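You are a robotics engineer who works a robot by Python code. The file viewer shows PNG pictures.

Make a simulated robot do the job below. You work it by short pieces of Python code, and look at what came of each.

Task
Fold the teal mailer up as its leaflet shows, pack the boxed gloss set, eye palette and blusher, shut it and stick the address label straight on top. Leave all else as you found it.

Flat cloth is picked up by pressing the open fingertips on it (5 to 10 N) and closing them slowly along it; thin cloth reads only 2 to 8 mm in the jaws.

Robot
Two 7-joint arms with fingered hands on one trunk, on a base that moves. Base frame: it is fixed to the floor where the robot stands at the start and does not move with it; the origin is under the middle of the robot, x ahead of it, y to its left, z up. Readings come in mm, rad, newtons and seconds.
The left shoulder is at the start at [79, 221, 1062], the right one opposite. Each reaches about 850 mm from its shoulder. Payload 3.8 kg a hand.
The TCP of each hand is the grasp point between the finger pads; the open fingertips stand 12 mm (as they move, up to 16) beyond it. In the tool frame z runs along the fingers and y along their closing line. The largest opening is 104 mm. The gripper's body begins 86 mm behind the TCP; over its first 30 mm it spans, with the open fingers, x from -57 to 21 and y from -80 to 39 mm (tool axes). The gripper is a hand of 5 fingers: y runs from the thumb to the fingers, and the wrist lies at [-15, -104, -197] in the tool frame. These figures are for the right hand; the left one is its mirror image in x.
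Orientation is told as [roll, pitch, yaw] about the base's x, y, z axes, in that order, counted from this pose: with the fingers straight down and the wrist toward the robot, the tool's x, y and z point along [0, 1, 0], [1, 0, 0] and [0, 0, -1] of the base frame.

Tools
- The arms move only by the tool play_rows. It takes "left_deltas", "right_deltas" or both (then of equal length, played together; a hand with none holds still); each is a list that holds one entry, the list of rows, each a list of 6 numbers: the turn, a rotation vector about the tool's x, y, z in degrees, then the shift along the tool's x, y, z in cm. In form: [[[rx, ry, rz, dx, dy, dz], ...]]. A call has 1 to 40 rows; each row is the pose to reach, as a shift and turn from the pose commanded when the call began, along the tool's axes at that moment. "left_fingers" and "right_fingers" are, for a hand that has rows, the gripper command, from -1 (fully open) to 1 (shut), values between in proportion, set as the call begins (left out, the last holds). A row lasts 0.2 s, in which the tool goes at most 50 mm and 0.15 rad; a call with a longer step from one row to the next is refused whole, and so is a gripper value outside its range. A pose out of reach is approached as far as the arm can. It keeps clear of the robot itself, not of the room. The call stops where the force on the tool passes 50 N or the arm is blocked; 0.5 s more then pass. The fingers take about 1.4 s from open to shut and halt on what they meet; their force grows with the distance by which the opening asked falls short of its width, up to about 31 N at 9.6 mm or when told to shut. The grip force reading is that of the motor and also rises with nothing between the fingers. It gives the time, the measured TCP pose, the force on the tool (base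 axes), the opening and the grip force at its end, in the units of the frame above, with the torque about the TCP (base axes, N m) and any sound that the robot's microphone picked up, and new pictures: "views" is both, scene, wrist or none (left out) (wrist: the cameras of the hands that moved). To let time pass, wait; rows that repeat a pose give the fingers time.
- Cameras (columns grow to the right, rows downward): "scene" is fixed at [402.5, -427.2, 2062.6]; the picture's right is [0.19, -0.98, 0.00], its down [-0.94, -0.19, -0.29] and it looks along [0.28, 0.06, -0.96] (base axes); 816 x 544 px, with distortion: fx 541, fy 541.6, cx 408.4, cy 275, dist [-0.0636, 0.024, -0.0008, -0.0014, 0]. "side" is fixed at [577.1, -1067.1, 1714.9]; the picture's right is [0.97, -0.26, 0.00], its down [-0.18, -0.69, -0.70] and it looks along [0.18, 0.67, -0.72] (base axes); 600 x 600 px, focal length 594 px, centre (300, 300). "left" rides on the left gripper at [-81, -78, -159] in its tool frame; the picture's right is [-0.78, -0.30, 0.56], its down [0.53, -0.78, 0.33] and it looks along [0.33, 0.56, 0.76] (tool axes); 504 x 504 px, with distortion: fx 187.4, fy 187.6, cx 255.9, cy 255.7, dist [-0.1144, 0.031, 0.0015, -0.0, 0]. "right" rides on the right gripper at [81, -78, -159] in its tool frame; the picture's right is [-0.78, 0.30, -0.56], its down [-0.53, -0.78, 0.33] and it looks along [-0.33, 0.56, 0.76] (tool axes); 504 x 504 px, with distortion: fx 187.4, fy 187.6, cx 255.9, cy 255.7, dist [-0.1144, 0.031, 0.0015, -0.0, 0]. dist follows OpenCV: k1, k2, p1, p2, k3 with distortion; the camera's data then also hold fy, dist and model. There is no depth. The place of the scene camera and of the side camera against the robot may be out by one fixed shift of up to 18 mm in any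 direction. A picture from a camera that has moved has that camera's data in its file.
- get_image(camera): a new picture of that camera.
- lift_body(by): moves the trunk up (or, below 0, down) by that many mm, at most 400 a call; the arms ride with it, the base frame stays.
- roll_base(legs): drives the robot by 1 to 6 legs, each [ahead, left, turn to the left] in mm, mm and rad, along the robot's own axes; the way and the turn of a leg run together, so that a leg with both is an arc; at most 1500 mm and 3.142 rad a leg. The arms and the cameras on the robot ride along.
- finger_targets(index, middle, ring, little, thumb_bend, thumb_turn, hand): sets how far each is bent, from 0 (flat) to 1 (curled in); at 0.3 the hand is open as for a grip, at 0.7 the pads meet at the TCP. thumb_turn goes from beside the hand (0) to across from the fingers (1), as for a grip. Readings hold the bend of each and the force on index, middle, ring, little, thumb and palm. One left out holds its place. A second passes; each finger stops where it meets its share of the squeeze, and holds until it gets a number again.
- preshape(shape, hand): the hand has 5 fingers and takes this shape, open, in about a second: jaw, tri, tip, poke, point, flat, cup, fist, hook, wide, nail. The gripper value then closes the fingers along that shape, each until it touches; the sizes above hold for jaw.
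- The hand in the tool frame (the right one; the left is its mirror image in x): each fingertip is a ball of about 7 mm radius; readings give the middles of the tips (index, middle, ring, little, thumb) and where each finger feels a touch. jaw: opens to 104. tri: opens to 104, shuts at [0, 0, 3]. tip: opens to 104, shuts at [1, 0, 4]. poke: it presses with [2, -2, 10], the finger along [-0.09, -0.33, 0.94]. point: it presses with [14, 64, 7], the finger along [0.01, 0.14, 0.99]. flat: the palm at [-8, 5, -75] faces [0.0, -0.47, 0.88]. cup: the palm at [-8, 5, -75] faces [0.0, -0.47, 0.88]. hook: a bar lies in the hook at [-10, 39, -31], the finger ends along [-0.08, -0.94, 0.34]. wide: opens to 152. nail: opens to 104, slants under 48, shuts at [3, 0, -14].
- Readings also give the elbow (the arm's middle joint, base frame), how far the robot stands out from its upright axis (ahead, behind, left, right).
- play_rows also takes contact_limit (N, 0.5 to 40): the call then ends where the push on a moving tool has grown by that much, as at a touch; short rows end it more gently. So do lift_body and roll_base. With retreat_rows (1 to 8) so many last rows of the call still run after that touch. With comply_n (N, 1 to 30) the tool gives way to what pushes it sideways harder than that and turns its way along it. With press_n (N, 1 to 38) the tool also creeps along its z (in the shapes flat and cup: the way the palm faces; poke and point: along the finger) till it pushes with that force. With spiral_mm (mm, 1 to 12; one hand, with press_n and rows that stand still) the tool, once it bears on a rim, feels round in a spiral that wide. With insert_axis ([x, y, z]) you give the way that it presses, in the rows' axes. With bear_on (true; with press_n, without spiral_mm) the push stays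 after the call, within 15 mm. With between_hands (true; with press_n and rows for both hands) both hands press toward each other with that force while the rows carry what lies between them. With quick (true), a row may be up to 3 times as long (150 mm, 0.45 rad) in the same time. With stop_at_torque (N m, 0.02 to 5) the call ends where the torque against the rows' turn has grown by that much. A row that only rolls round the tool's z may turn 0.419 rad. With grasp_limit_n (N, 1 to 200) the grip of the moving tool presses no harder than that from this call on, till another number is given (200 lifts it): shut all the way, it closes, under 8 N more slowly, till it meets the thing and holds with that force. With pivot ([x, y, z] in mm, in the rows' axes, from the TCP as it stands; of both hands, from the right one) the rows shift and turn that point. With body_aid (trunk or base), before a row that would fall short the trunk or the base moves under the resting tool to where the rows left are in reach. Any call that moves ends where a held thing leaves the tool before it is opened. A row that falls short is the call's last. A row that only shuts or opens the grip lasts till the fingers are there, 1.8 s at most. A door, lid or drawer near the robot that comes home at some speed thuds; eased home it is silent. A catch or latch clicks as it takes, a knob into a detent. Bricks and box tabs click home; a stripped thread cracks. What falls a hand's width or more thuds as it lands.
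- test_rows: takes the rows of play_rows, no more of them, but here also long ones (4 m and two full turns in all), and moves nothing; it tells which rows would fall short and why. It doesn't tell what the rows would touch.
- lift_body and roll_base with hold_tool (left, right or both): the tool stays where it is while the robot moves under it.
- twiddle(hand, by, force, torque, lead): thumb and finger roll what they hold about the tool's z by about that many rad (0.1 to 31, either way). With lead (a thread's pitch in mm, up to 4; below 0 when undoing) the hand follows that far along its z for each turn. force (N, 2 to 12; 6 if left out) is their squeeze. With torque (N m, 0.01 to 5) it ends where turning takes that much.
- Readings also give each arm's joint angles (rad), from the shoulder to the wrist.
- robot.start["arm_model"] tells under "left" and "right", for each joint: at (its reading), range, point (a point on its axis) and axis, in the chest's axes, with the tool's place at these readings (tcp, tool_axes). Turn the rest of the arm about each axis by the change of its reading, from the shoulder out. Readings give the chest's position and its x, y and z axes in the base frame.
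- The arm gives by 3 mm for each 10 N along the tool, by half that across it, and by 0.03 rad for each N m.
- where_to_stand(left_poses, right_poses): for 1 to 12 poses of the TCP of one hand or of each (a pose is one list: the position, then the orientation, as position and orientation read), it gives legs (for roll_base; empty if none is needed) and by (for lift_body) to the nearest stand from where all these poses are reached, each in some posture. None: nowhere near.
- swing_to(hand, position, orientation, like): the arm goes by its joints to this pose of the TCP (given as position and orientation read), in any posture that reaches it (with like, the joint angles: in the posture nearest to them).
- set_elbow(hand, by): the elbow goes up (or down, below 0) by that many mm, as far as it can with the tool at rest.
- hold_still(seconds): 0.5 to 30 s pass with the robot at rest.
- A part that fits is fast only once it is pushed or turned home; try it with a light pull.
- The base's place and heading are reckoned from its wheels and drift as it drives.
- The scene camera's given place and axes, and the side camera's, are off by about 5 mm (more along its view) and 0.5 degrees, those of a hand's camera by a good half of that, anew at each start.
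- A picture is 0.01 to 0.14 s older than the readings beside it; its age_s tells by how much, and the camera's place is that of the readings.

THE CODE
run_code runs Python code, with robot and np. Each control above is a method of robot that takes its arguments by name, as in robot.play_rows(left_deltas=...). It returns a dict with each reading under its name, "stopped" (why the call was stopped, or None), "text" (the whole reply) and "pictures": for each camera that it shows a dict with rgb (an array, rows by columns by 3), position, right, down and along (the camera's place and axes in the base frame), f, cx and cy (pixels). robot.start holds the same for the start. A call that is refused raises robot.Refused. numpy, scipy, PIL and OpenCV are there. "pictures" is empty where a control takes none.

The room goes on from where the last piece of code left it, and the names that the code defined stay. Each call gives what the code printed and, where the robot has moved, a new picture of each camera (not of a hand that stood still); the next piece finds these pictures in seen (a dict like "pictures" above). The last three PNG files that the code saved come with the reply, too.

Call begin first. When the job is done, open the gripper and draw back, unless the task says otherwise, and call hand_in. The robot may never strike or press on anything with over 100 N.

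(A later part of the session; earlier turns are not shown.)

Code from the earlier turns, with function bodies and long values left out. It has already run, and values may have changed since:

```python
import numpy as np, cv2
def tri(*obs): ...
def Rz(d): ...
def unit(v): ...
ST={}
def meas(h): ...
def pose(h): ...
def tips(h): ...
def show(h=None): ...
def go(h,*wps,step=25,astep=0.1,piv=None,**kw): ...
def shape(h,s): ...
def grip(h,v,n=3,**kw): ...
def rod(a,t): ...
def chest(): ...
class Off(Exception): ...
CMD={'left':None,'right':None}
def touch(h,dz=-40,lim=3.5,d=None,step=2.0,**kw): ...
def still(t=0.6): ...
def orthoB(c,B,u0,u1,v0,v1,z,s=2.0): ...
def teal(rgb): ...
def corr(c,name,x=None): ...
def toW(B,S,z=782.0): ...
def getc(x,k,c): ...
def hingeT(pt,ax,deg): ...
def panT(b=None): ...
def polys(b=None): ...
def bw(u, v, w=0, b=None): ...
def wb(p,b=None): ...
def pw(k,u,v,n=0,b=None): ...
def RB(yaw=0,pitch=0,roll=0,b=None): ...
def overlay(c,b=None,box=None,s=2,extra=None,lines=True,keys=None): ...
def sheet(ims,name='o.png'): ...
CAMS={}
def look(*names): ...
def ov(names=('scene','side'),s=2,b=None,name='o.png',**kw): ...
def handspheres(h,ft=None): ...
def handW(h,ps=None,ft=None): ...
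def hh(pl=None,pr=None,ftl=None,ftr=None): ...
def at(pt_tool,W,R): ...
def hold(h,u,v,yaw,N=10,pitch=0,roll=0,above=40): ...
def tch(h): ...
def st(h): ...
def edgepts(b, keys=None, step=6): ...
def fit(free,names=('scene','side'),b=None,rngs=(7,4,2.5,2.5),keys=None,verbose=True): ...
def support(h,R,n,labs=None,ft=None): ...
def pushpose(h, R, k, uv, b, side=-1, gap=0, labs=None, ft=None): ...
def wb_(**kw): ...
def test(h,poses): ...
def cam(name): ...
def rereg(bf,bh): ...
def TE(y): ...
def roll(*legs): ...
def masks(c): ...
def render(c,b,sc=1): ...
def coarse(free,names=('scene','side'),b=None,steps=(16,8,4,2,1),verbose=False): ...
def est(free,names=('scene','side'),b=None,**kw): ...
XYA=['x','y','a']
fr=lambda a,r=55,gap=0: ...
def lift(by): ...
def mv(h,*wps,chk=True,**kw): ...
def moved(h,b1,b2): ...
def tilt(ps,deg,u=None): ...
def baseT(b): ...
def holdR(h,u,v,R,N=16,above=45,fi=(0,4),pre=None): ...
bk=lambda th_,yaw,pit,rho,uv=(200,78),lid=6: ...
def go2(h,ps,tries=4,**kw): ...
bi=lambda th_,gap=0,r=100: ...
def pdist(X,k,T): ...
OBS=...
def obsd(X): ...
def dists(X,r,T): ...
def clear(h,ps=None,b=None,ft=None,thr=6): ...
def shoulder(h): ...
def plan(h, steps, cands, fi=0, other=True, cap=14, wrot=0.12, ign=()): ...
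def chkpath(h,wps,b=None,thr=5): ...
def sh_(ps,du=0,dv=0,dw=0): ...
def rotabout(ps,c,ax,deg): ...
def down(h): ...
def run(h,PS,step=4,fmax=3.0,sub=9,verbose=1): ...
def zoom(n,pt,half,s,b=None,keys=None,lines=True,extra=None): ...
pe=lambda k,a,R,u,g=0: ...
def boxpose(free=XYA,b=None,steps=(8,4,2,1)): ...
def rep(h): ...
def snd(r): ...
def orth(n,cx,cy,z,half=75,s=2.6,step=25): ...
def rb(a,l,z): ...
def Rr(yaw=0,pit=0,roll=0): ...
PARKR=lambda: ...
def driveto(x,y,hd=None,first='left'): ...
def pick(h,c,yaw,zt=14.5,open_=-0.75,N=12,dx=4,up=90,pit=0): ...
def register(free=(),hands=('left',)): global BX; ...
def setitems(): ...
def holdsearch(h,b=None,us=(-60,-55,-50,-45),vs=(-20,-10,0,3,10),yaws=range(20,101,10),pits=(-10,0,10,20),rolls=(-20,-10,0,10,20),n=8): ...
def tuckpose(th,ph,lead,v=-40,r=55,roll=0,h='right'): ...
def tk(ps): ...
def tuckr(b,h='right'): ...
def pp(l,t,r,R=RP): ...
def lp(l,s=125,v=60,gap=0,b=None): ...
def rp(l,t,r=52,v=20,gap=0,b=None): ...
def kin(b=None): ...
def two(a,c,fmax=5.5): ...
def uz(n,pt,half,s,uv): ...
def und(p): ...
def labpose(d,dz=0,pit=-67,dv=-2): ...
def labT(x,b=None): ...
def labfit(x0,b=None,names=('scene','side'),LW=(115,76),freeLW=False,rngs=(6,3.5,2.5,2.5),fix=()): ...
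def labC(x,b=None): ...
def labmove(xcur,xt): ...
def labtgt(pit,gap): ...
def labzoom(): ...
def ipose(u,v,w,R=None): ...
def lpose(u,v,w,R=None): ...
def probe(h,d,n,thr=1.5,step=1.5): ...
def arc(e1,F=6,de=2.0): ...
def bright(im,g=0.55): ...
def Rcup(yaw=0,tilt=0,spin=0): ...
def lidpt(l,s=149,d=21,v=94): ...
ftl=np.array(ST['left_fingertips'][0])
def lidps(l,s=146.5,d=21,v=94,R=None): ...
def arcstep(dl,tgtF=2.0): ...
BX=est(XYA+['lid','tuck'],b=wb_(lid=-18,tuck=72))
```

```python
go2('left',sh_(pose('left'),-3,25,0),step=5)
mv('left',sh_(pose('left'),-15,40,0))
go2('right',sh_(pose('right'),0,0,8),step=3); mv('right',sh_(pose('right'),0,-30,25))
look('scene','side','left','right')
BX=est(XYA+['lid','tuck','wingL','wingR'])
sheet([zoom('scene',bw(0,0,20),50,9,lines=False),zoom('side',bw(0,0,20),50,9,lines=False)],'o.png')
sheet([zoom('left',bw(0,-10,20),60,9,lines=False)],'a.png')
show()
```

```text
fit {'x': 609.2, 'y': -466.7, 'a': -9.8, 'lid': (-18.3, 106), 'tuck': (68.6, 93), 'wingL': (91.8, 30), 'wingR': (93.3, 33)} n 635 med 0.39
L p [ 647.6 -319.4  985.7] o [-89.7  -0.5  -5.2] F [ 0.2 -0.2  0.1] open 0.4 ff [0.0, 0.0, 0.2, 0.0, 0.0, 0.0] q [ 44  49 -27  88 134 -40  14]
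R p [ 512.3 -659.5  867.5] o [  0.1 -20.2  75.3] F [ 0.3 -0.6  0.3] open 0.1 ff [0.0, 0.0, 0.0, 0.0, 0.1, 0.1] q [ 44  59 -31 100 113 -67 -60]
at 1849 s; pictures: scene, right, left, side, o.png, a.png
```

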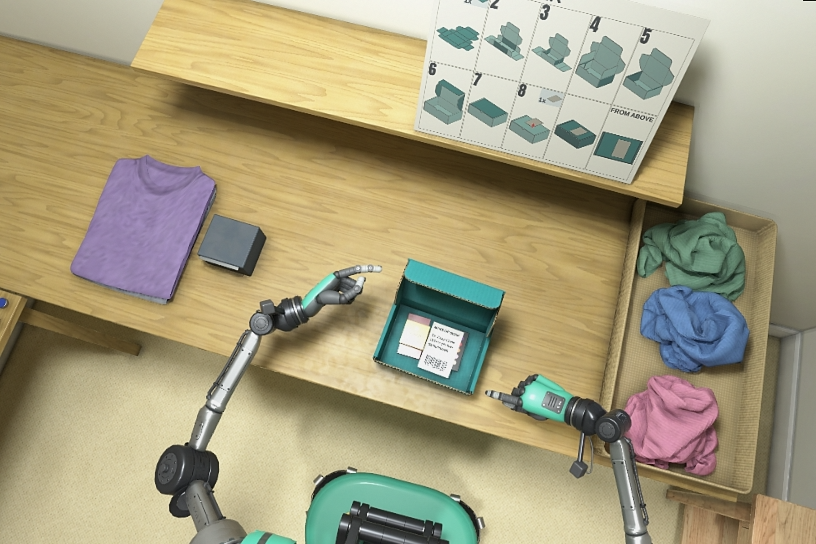

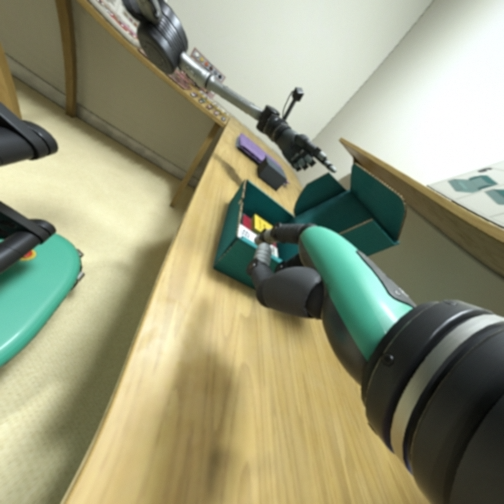

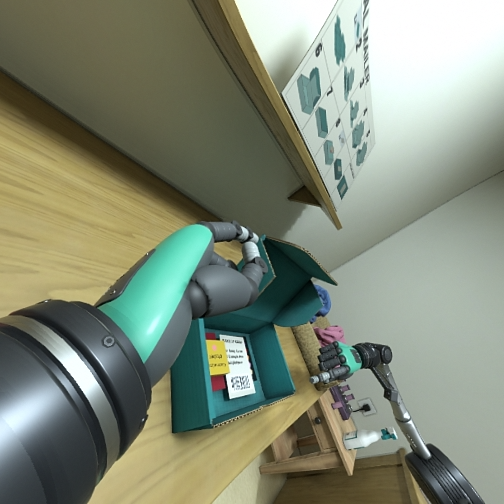

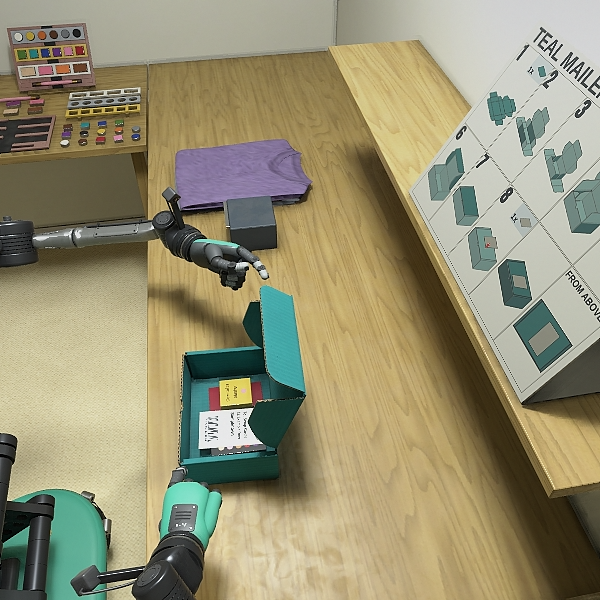

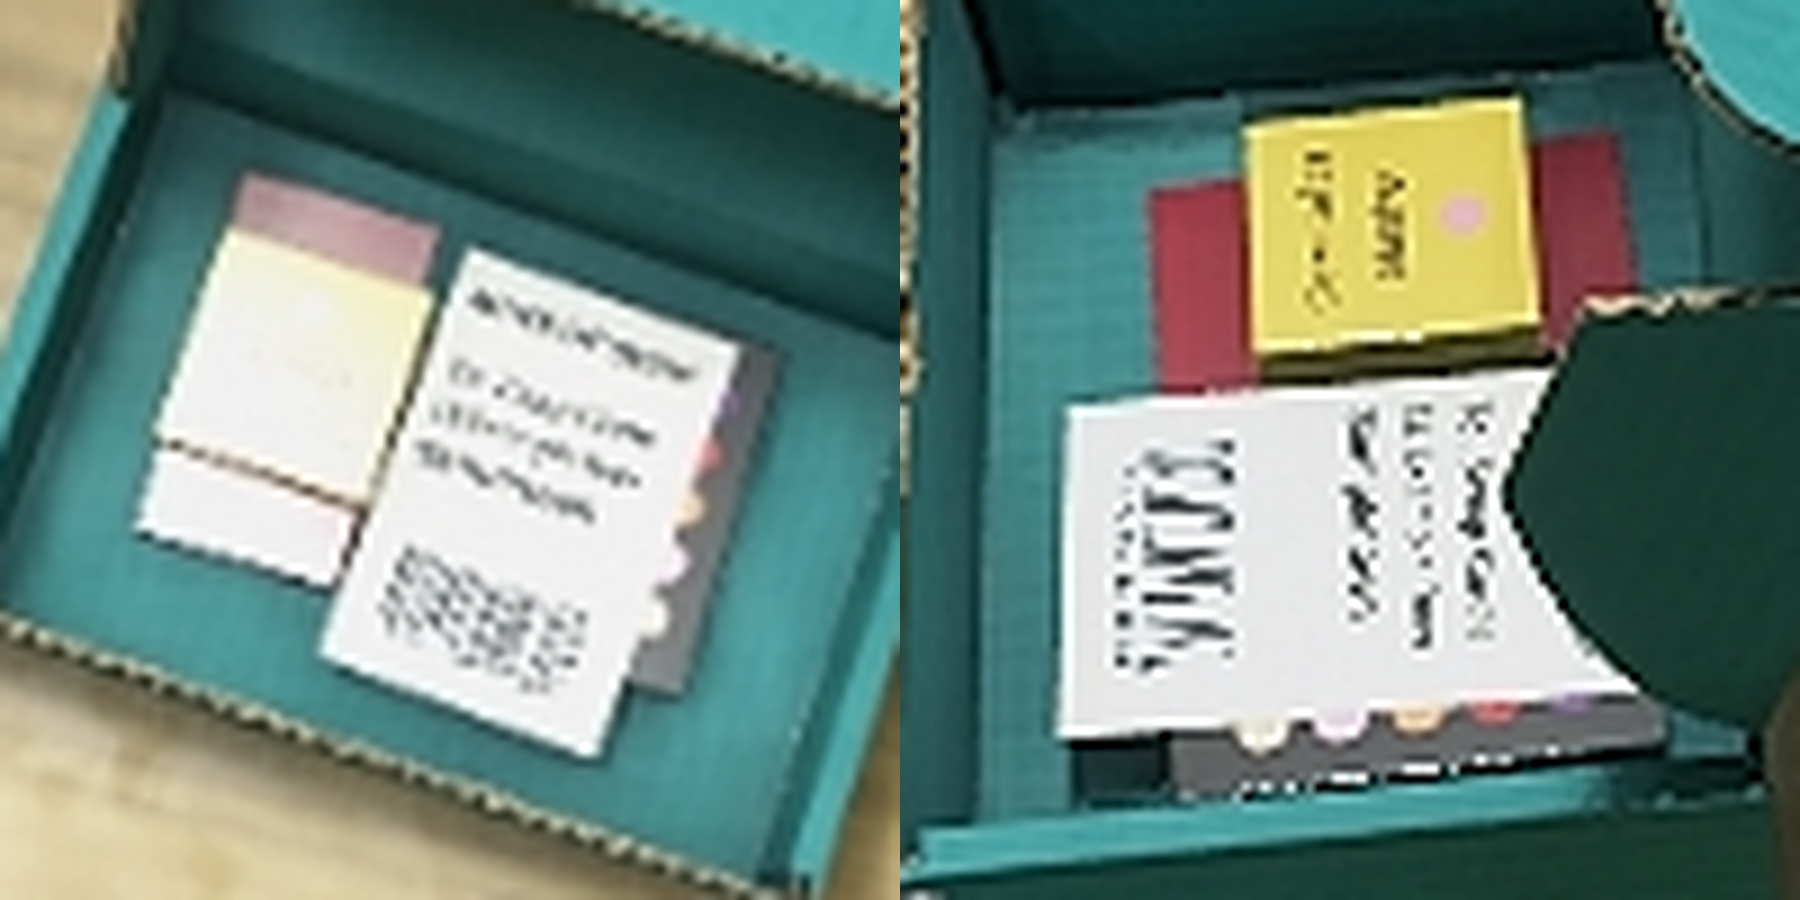

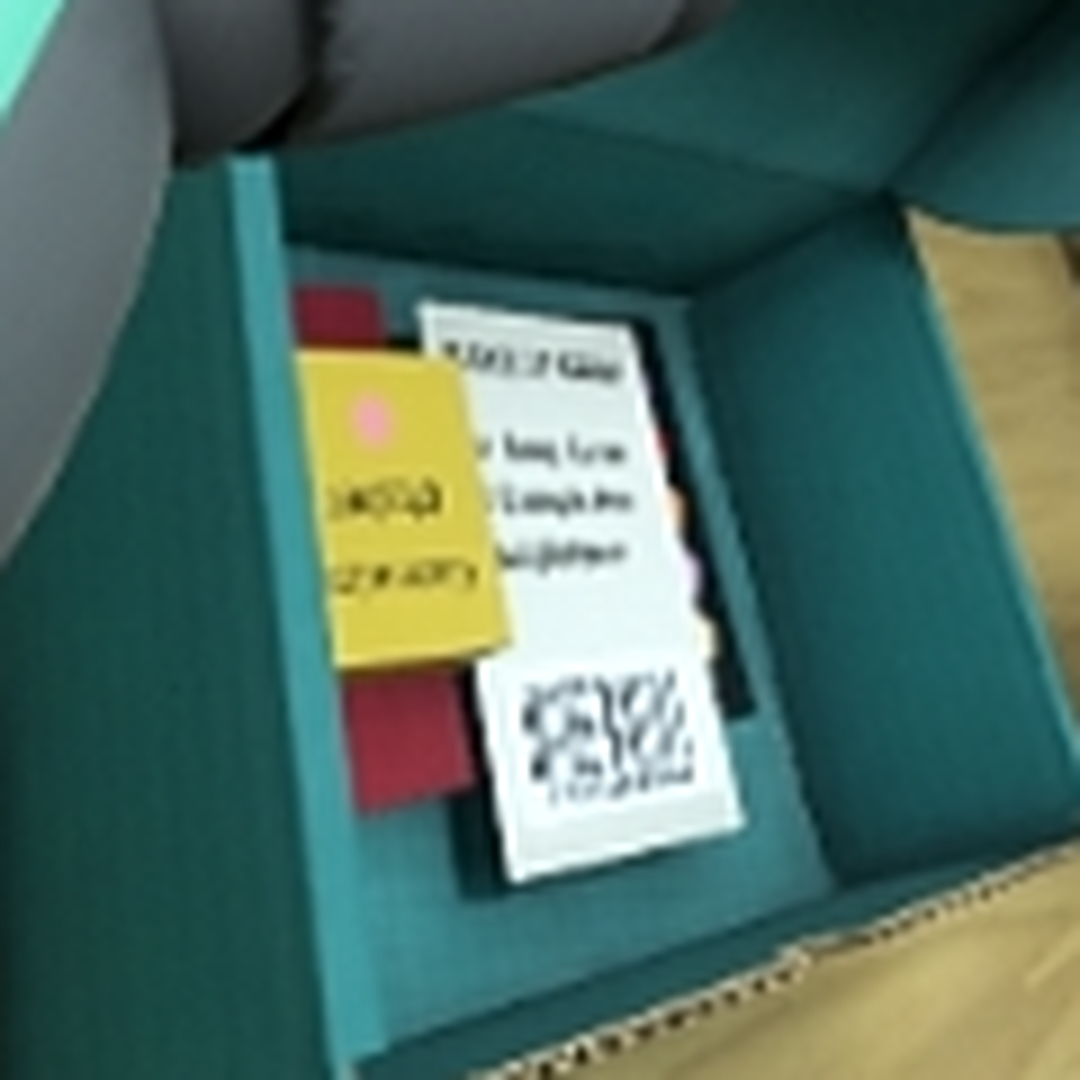

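```python
import linecache
ks=[k for k in linecache.cache if not k.startswith('/')]
P0=bw(0,0,20); P1=bw(0,-10,20)
def T3(sc=None,sd=None,lf=None):
    o=[]
    if sc: o.append((CAMS['scene'],uz('scene',P0,50,9,sc)))
    if sd: o.append((CAMS['side'],uz('side',P0,50,9,(sd[0]-900,sd[1]))))
    if lf: o.append((CAMS['left'],uz('left',P1,60,9,lf)))
    X,e=tri(*o); return np.round(wb(X),1),round(e,1)
print('lab FL',T3((318,657),(1064,406),(508,885)))
print('lab FR',T3((598,760),(1059,740),(746,824)))
print('lab BL',T3((468,246),None,(416,300)))
print('lab BR',T3((742,344),None,(630,324)))
print('gloss FR',T3((680,696),None,(756,716)))
print('gloss BR',T3((782,342),None,(648,320)))
print('blush FR',T3((370,505),(1256,357),(512,645)))
print('pal FL',T3((135,528),(1150,190),None))
print('pal FR',T3((335,586),None,(472,780)))
xl=labfit([0,-21,23,0,0,0],LW=(116.5,77.2),rngs=(5,3,2.5),names=('scene','side'))
print(np.round(wb(labC(xl)),1))
shape('right','tri'); print(ST['right_fingertips'],ST['right_opening'])
for g in (-0.85,-0.7,-0.55,-0.4):
    grip('right',g,3); print(g,ST['right_fingertips'],ST['right_opening'])
```

```text
lab FL (array([-61.2,  18.7,  18.4]), np.float64(0.6))
lab FR (array([-60.8, -59. ,  18.7]), np.float64(0.4))
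lab BL (array([55.1, 17.9, 17.5]), np.float64(0.7))
lab BR (array([ 55.6, -59.4,  17.6]), np.float64(0.4))
gloss FR (array([-38.6, -74. ,  17.6]), np.float64(0.9))
gloss BR (array([ 59.1, -69.4,  16.2]), np.float64(1.4))
blush FR (array([-20.9,  19. ,  30. ]), np.float64(0.8))
pal FL (array([-44.8,  75.4,  13.8]), np.float64(0.5))
pal FR (array([-42. ,  20.4,  14.8]), np.float64(0.5))
label u,v,w,yaw,pitch,roll,L,W [ -2.3 -19.7  17.   -0.1   1.6   0.9 116.5  77.2] n [49, 25] med 0.05
[[ 56.   18.8  16. ]
 [ 55.8 -58.4  14.9]
 [-60.6 -58.3  18. ]
 [-60.5  18.9  19.2]]
[[9.5, 58.8, 2.8], [-9.5, 51.6, 4.8], [-24.9, -9.1, -58.3], [-37.1, -8.7, -63.6], [0.7, -56.5, 3.1]] 94.1
-0.85 [[8.9, 52.7, 4.5], [-9.4, 54.6, 4.3], [-25.1, -7.5, -56.3], [-35.9, -7.8, -61.7], [0.0, -56.3, 3.3]] 96.9
-0.7 [[7.4, 48.8, 5.8], [-8.7, 49.4, 4.4], [-25.1, -7.5, -56.3], [-36.5, -7.4, -61.2], [0.4, -48.6, 4.3]] 91.0
-0.55 [[8.1, 47.4, 3.5], [-9.2, 47.1, 4.3], [-24.2, -7.6, -54.1], [-36.6, -8.1, -61.7], [-0.4, -48.1, 2.9]] 80.4
-0.4 [[8.5, 43.9, 3.8], [-9.2, 42.7, 4.3], [-24.2, -7.6, -54.1], [-36.9, -7.4, -61.4], [-0.1, -44.0, 3.6]] 74.5
at 1855 s; pictures: scene, right, side
```

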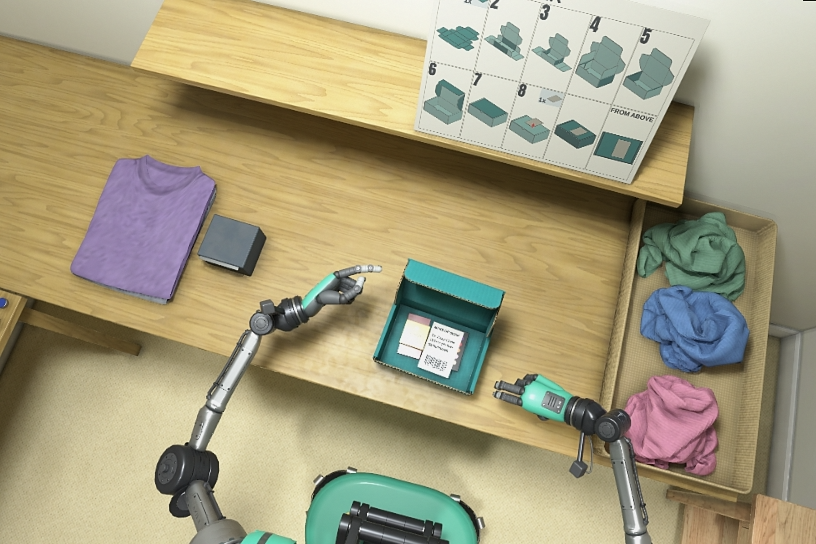

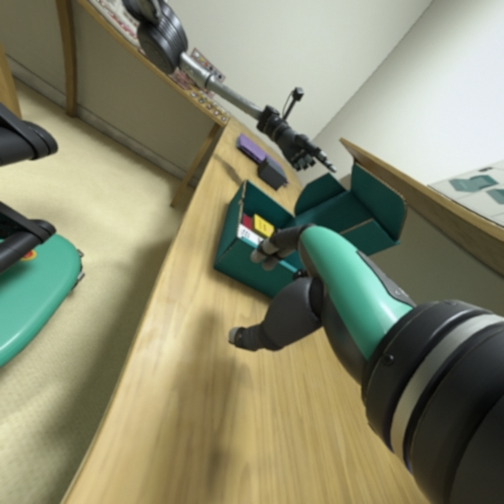

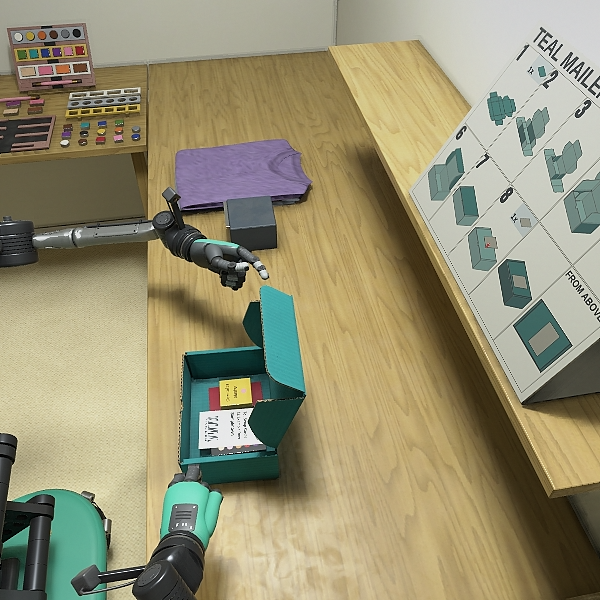

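```python
OBS['gloss']=(bw(10,-42,9),[49,29,9]); OBS['pal']=(bw(8,48,7.5),[51,28,7]); OBS['blush']=(bw(8,48,22),[29,29,9])
RG=RB(90,0,0)
W=[(bw(-45,-150,150),RG),(bw(-45,-18,130),RG)]
print(chkpath('right',W,thr=8),hh(pr=W[-1])[0])
mv('right',*W)
shape('right','tip'); grip('right',-0.85,5); print(ST['right_fingertips'],ST['right_opening'])
W=[(bw(-34,-14,70),RG),(bw(-34,-14,38),RG)]
print(chkpath('right',W,thr=8))
mv('right',*W,step=12); still(); st('right')
look('scene','side','left','right')
sheet([zoom('right',bw(-40,-20,20),70,6,lines=False),zoom('left',bw(-30,-20,30),60,7,lines=False)],'a.png')
```

```text
{} 143
[[0.1, 54.5, 2.6], [-8.7, -4.2, -47.8], [-24.2, -7.6, -54.1], [-36.9, -7.4, -61.4], [0.2, -56.6, 2.1]] 92.8
{'blush:t0': 7}
R tips [[-33.2, 40.7, 36.6], [-33.9, -70.4, 36.9]] F [ 0.5  0.4 -0.1] ff [0.0, 0.0, 0.0, 0.0, 0.1, 0.0] touch {0: array([-47.2,  47.1,  32.4])}
at 1863 s; pictures: scene, right, side, a.png
```

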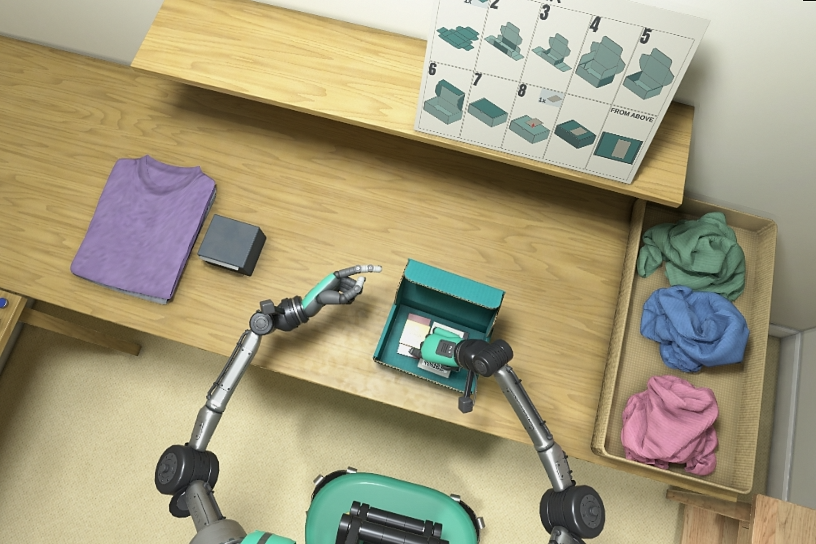

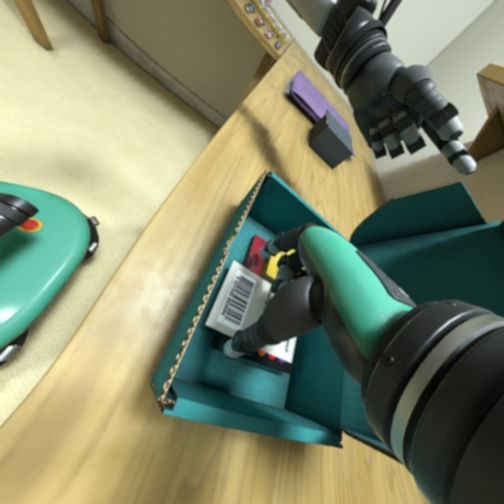

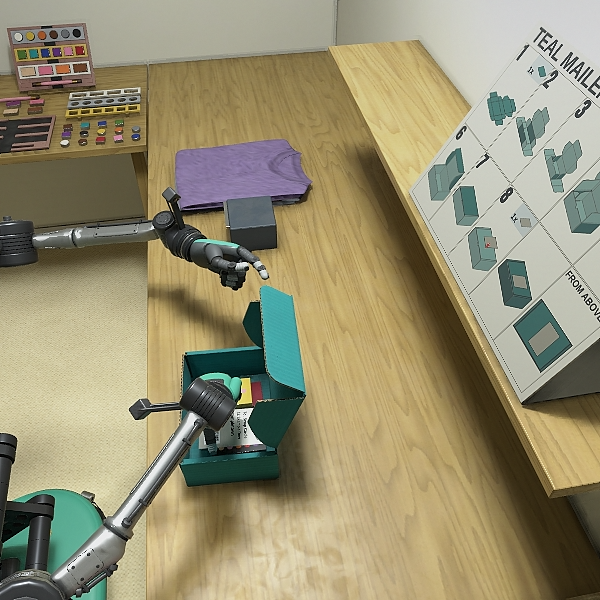

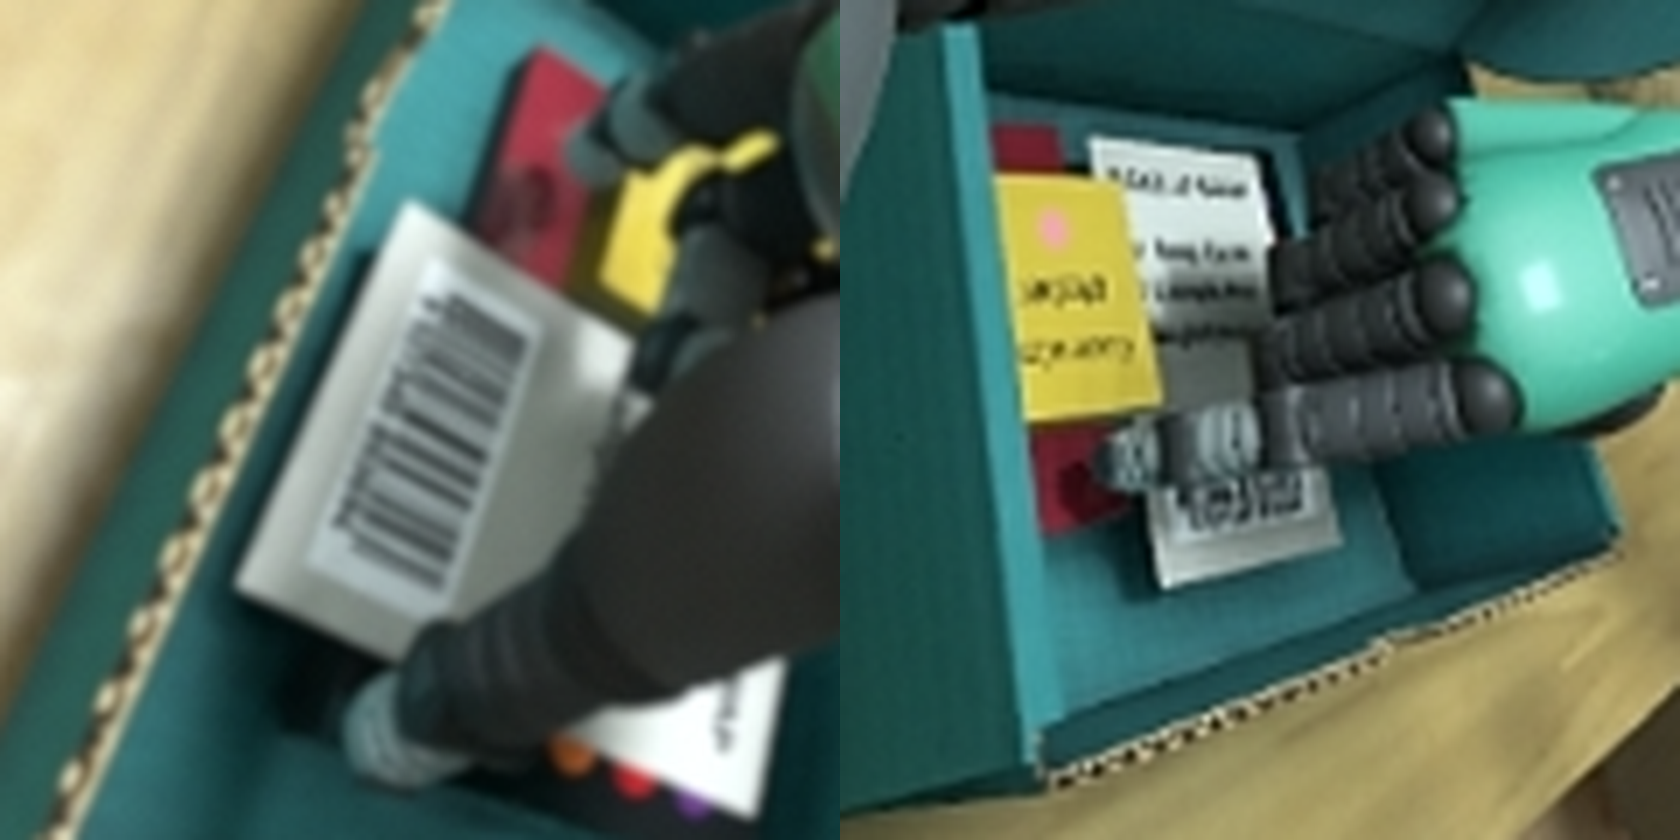

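```python
go2('right',sh_(pose('right'),0,3,-5),step=3)
for i in range(10):
    go2('right',sh_(pose('right'),0,0,-1.2),step=2)
    print(np.round(wb(tips('right')[[0,4]]),1).tolist(),ST['right_finger forces'])
    if max(ST['right_finger forces'])>0.5: break
st('right')
look('scene','side','left','right')
xr=labfit([-2.5,-20,18,0,0,0],LW=(116.5,77.2),rngs=(5,3,2.5),names=('right',),fix=(4,5))
sheet([zoom('right',bw(-40,-20,20),70,6,lines=False,extra=labC([-2.8,-20.4,18,0,0,0,116.5,77.2])),zoom('left',bw(-30,-20,30),60,7,lines=False)],'a.png')
```

```text
[[-32.9, 45.2, 30.9], [-33.5, -65.9, 31.2]] [0.1, 0.0, 0.0, 0.0, 0.0, 0.0]
[[-32.1, 45.5, 28.8], [-32.8, -65.6, 29.1]] [0.0, 0.0, 0.0, 0.1, 0.0, 0.0]
[[-33.5, 45.6, 27.5], [-34.1, -65.5, 27.8]] [0.1, 0.0, 0.0, 0.1, 0.0, 0.0]
[[-33.1, 43.2, 25.2], [-33.7, -67.9, 25.5]] [0.1, 0.0, 0.0, 0.1, 0.1, 0.0]
[[-32.7, 44.0, 25.3], [-33.3, -67.1, 25.6]] [0.0, 0.1, 0.1, 0.1, 1.0, 0.1]
R tips [[-32.7, 44.0, 25.3], [-33.3, -67.1, 25.6]] F [-0.5  0.   1.3] ff [0.0, 0.1, 0.1, 0.1, 1.0, 0.1] touch {4: array([-33. , -67. ,  18.7])}
label u,v,w,yaw,pitch,roll,L,W [ -2.9 -19.9  17.9  -0.4   0.    0.  116.5  77.2] n [5] med 0.0
at 1866 s; pictures: scene, right, side, a.png
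```

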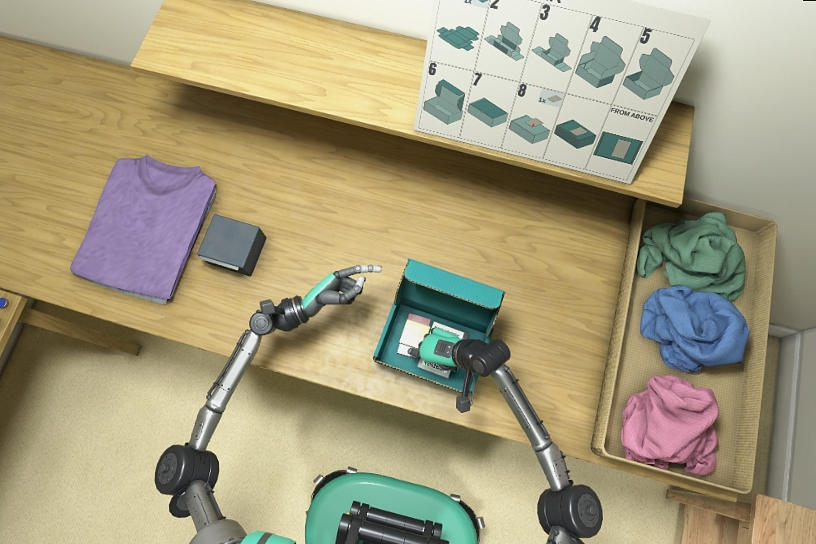

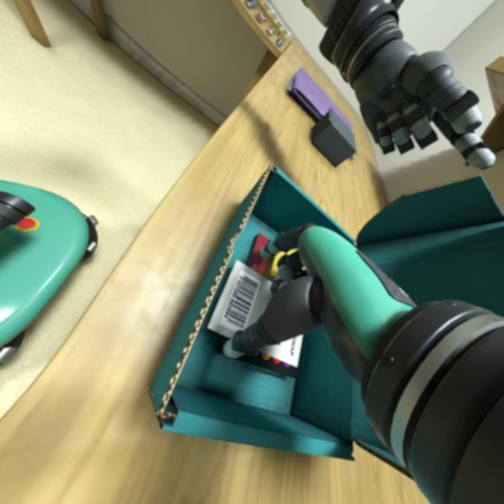

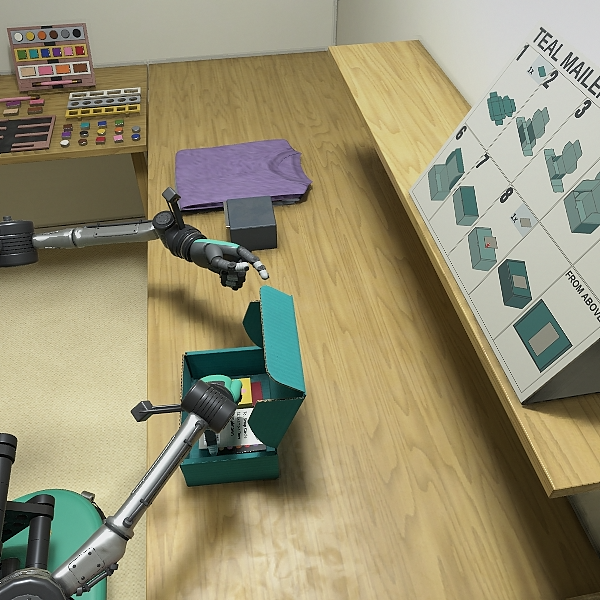

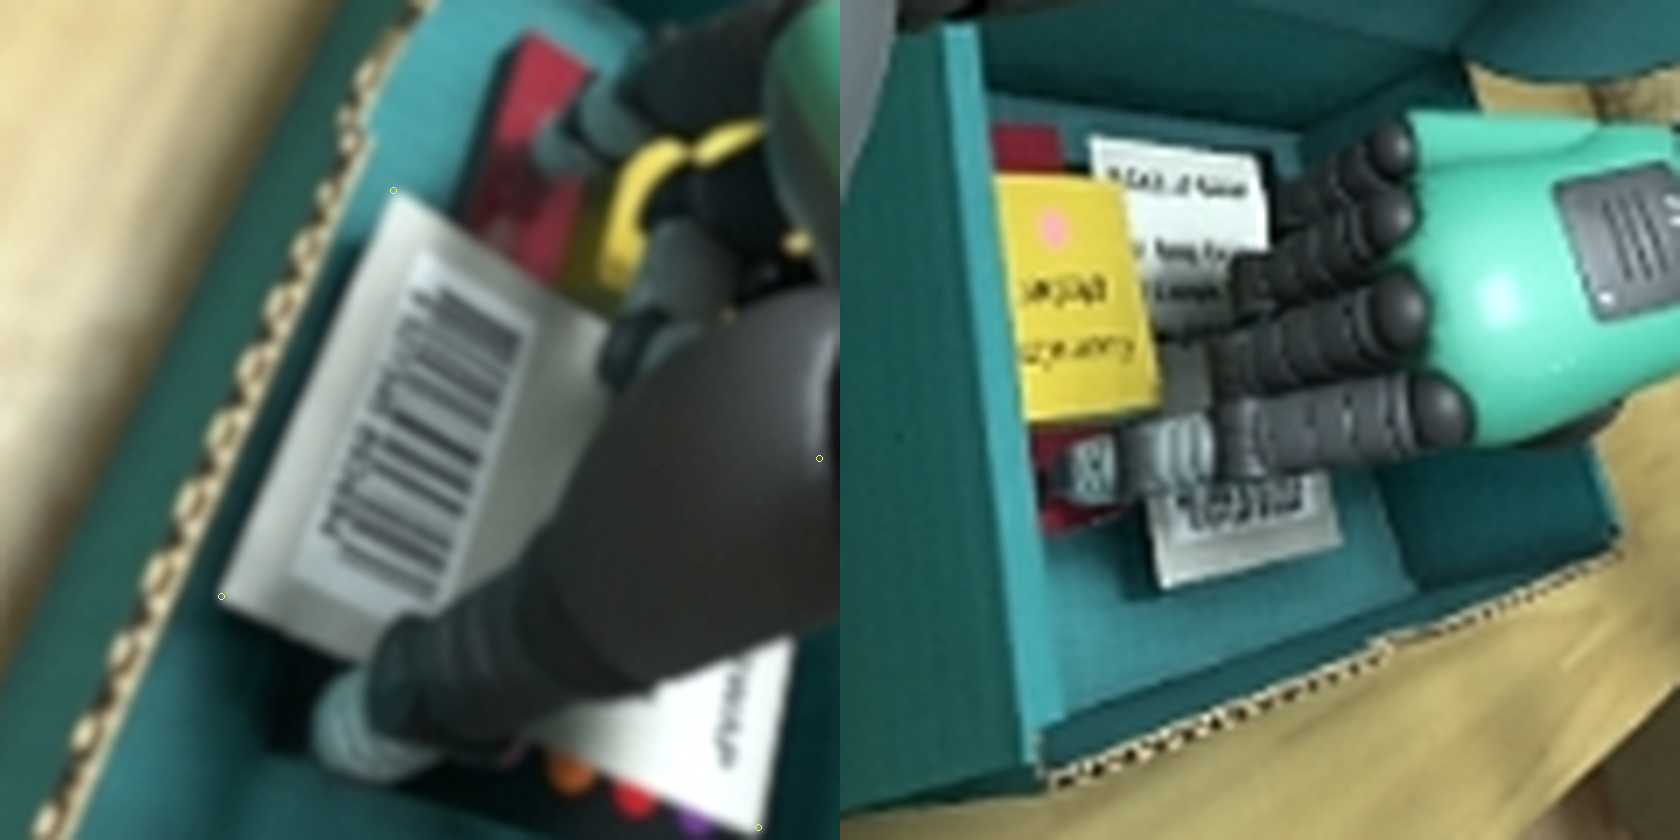

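```python
def gpose(h,u,v,w,R,fi=(0,4)):
    ft=np.array(ST[h+'_fingertips'])[list(fi)].mean(0); return (bw(u,v,w)-R@ft,R)
def settle(h,ps,tol=0.8,n=4):
    for i in range(n):
        e=np.linalg.norm(meas(h)[0]-ps[0])
        if e<tol: break
        CMD[h]=None; go2(h,ps,step=2)
    return np.linalg.norm(meas(h)[0]-ps[0])
mv('right',sh_(pose('right'),0,0,6),step=3)
mv('right',gpose('right',-52,-20.2,31,RG),step=5)
ps=gpose('right',-52,-20.2,19.0,RG)
run('right',[ps],step=3,fmax=1.0); print(settle('right',ps)); st('right')
r=grip('right',-0.7,3,grasp_limit_n=3); st('right'); print(ST['right_opening'])
look('right'); im0=zoom('right',bw(-40,-20,20),70,6,lines=False,extra=labC([-2.8,-20.4,18.8,0,0,0,116.5,77.2]))
r=grip('right',-0.25,8,grasp_limit_n=3); print(r['stopped'],ST['right_opening']); st('right')
look('right','left','scene','side')
sheet([im0,zoom('right',bw(-40,-20,20),70,6,lines=False,extra=labC([-2.8,-20.4,18.8,0,0,0,116.5,77.2]))],'a.png')
```

```text
[-52.  35.  20.] {} 
0.7772583915924894
R tips [[-52.3, 35.3, 19.7], [-52.1, -75.8, 19.8]] F [ 0.1 -0.3 -0.4] ff [0.0, 0.0, 0.1, 0.0, 0.0, 0.0] touch {4: array([-51.8, -75.7,  12.9])}
R tips [[-52.4, 31.8, 19.0], [-52.1, -71.0, 19.1]] F [ 0.1 -0.4  0.1] ff [0.1, 0.0, 0.1, 0.1, 0.0, 0.1] touch {4: array([-51.8, -75.6,  13.1])}
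87.3
None 72.1
R tips [[-51.7, 24.1, 18.8], [-51.9, -63.2, 18.8]] F [ 0.5 -0.1  1.1] ff [3.3, 0.1, 0.0, 0.1, 3.3, 0.1] touch {0: array([-52.7,  18.7,  21.6]), 4: array([-52.9, -57. ,  18.7])}
at 1873 s; pictures: scene, right, side, a.png
```

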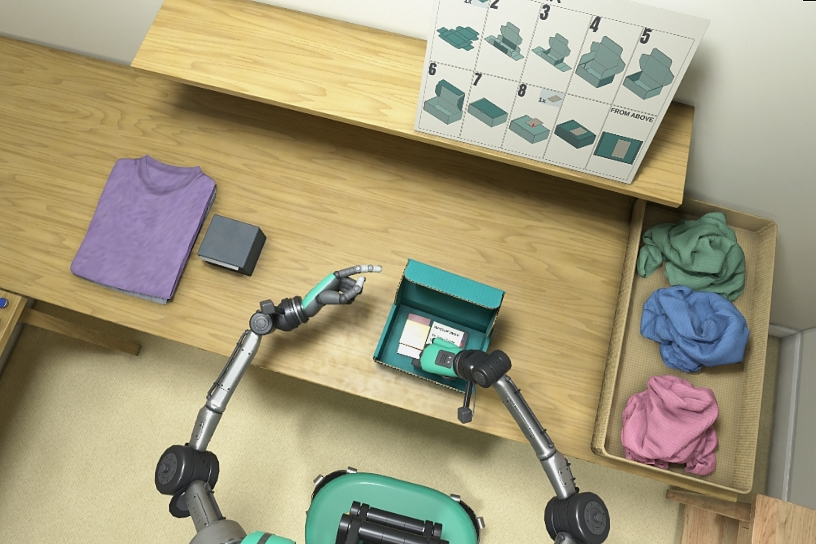

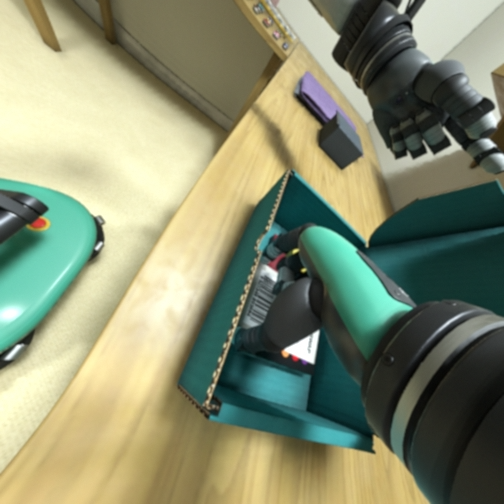

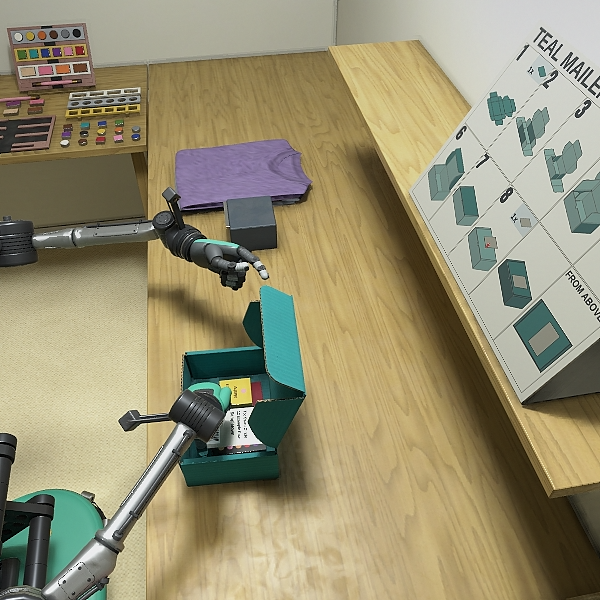

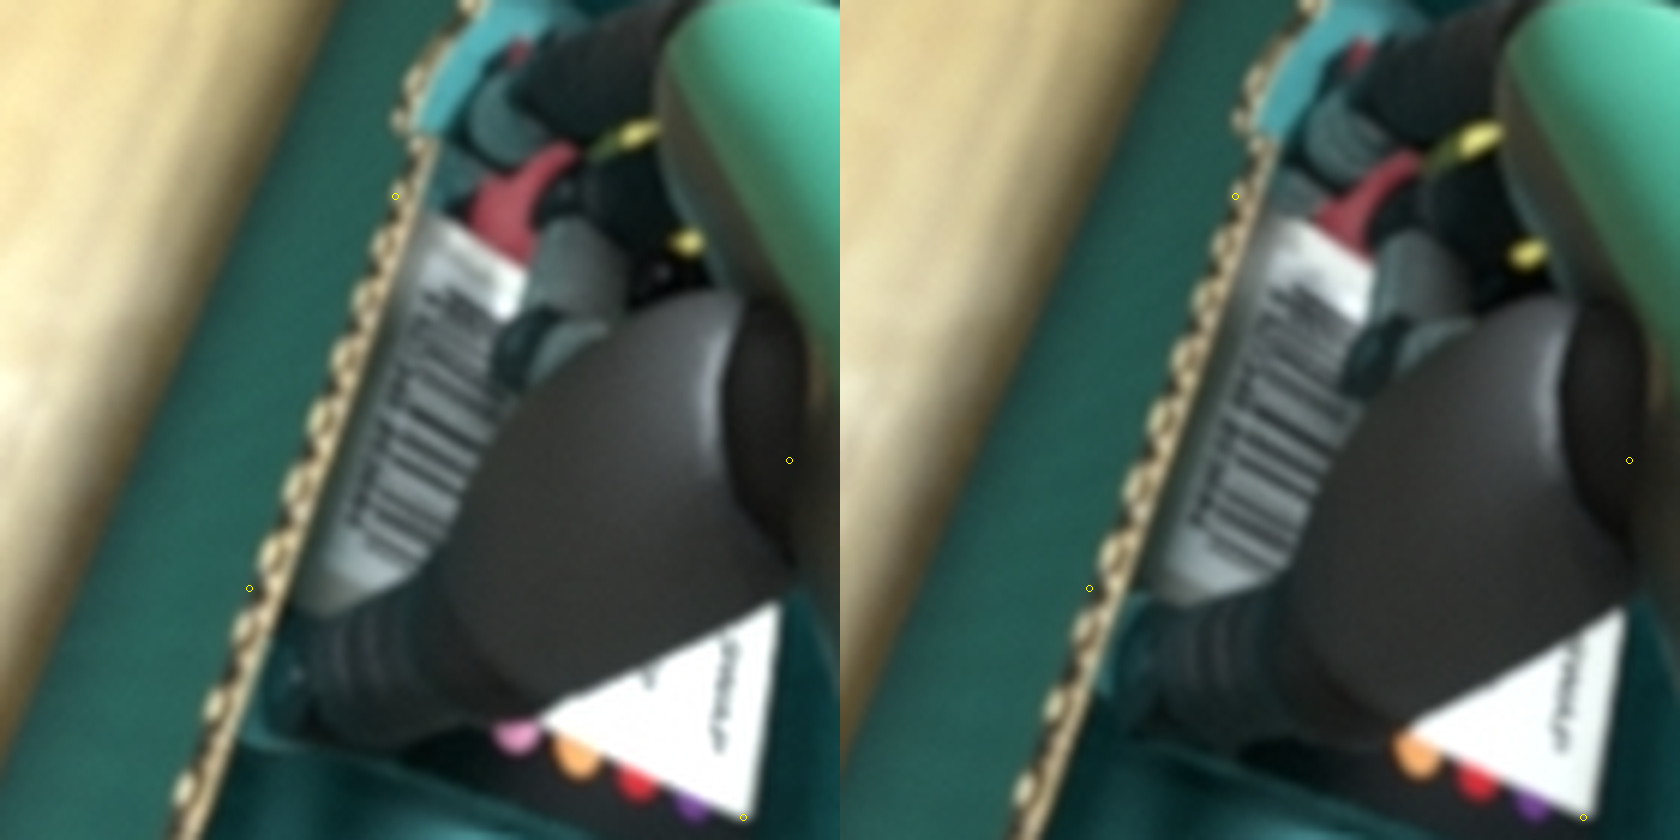

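```python
p0=pose('right')
r=go('right',sh_(p0,0,-5,1),step=1.5,quiet=True); print(r['stopped'],r.get('heard')); st('right')
look('right'); im0=zoom('right',bw(-30,-20,20),80,5,lines=False)
r=go('right',sh_(p0,0,-6,9),step=1.5,quiet=True); print(r['stopped'],r.get('heard')); still(); st('right')
look('right','left','scene','side')
sheet([im0,zoom('right',bw(-30,-20,20),80,5,lines=False)],'a.png')
sheet([zoom('left',bw(-10,-20,30),60,7,lines=False),zoom('side',bw(-10,-20,30),50,8,lines=False)],'b.png')
```

```text
None None
R tips [[-50.8, 19.7, 16.5], [-51.1, -67.6, 16.3]] F [-0.1  0.2 -0.6] ff [3.3, 0.0, 0.1, 0.1, 3.3, 0.0] touch {0: array([-52.9,  15.2,  19.4]), 4: array([-50.7, -61.4,  16.8])}
None None
R tips [[-50.4, 17.7, 28.1], [-51.4, -69.6, 28.9]] F [-0.2 -0.6  0.2] ff [3.3, 0.1, 0.0, 0.1, 3.3, 0.0] touch {0: array([-50.7,  12.3,  31.2]), 4: array([-51.7, -63.7,  29.4])}
at 1877 s; pictures: scene, right, side, a.png, b.png
```

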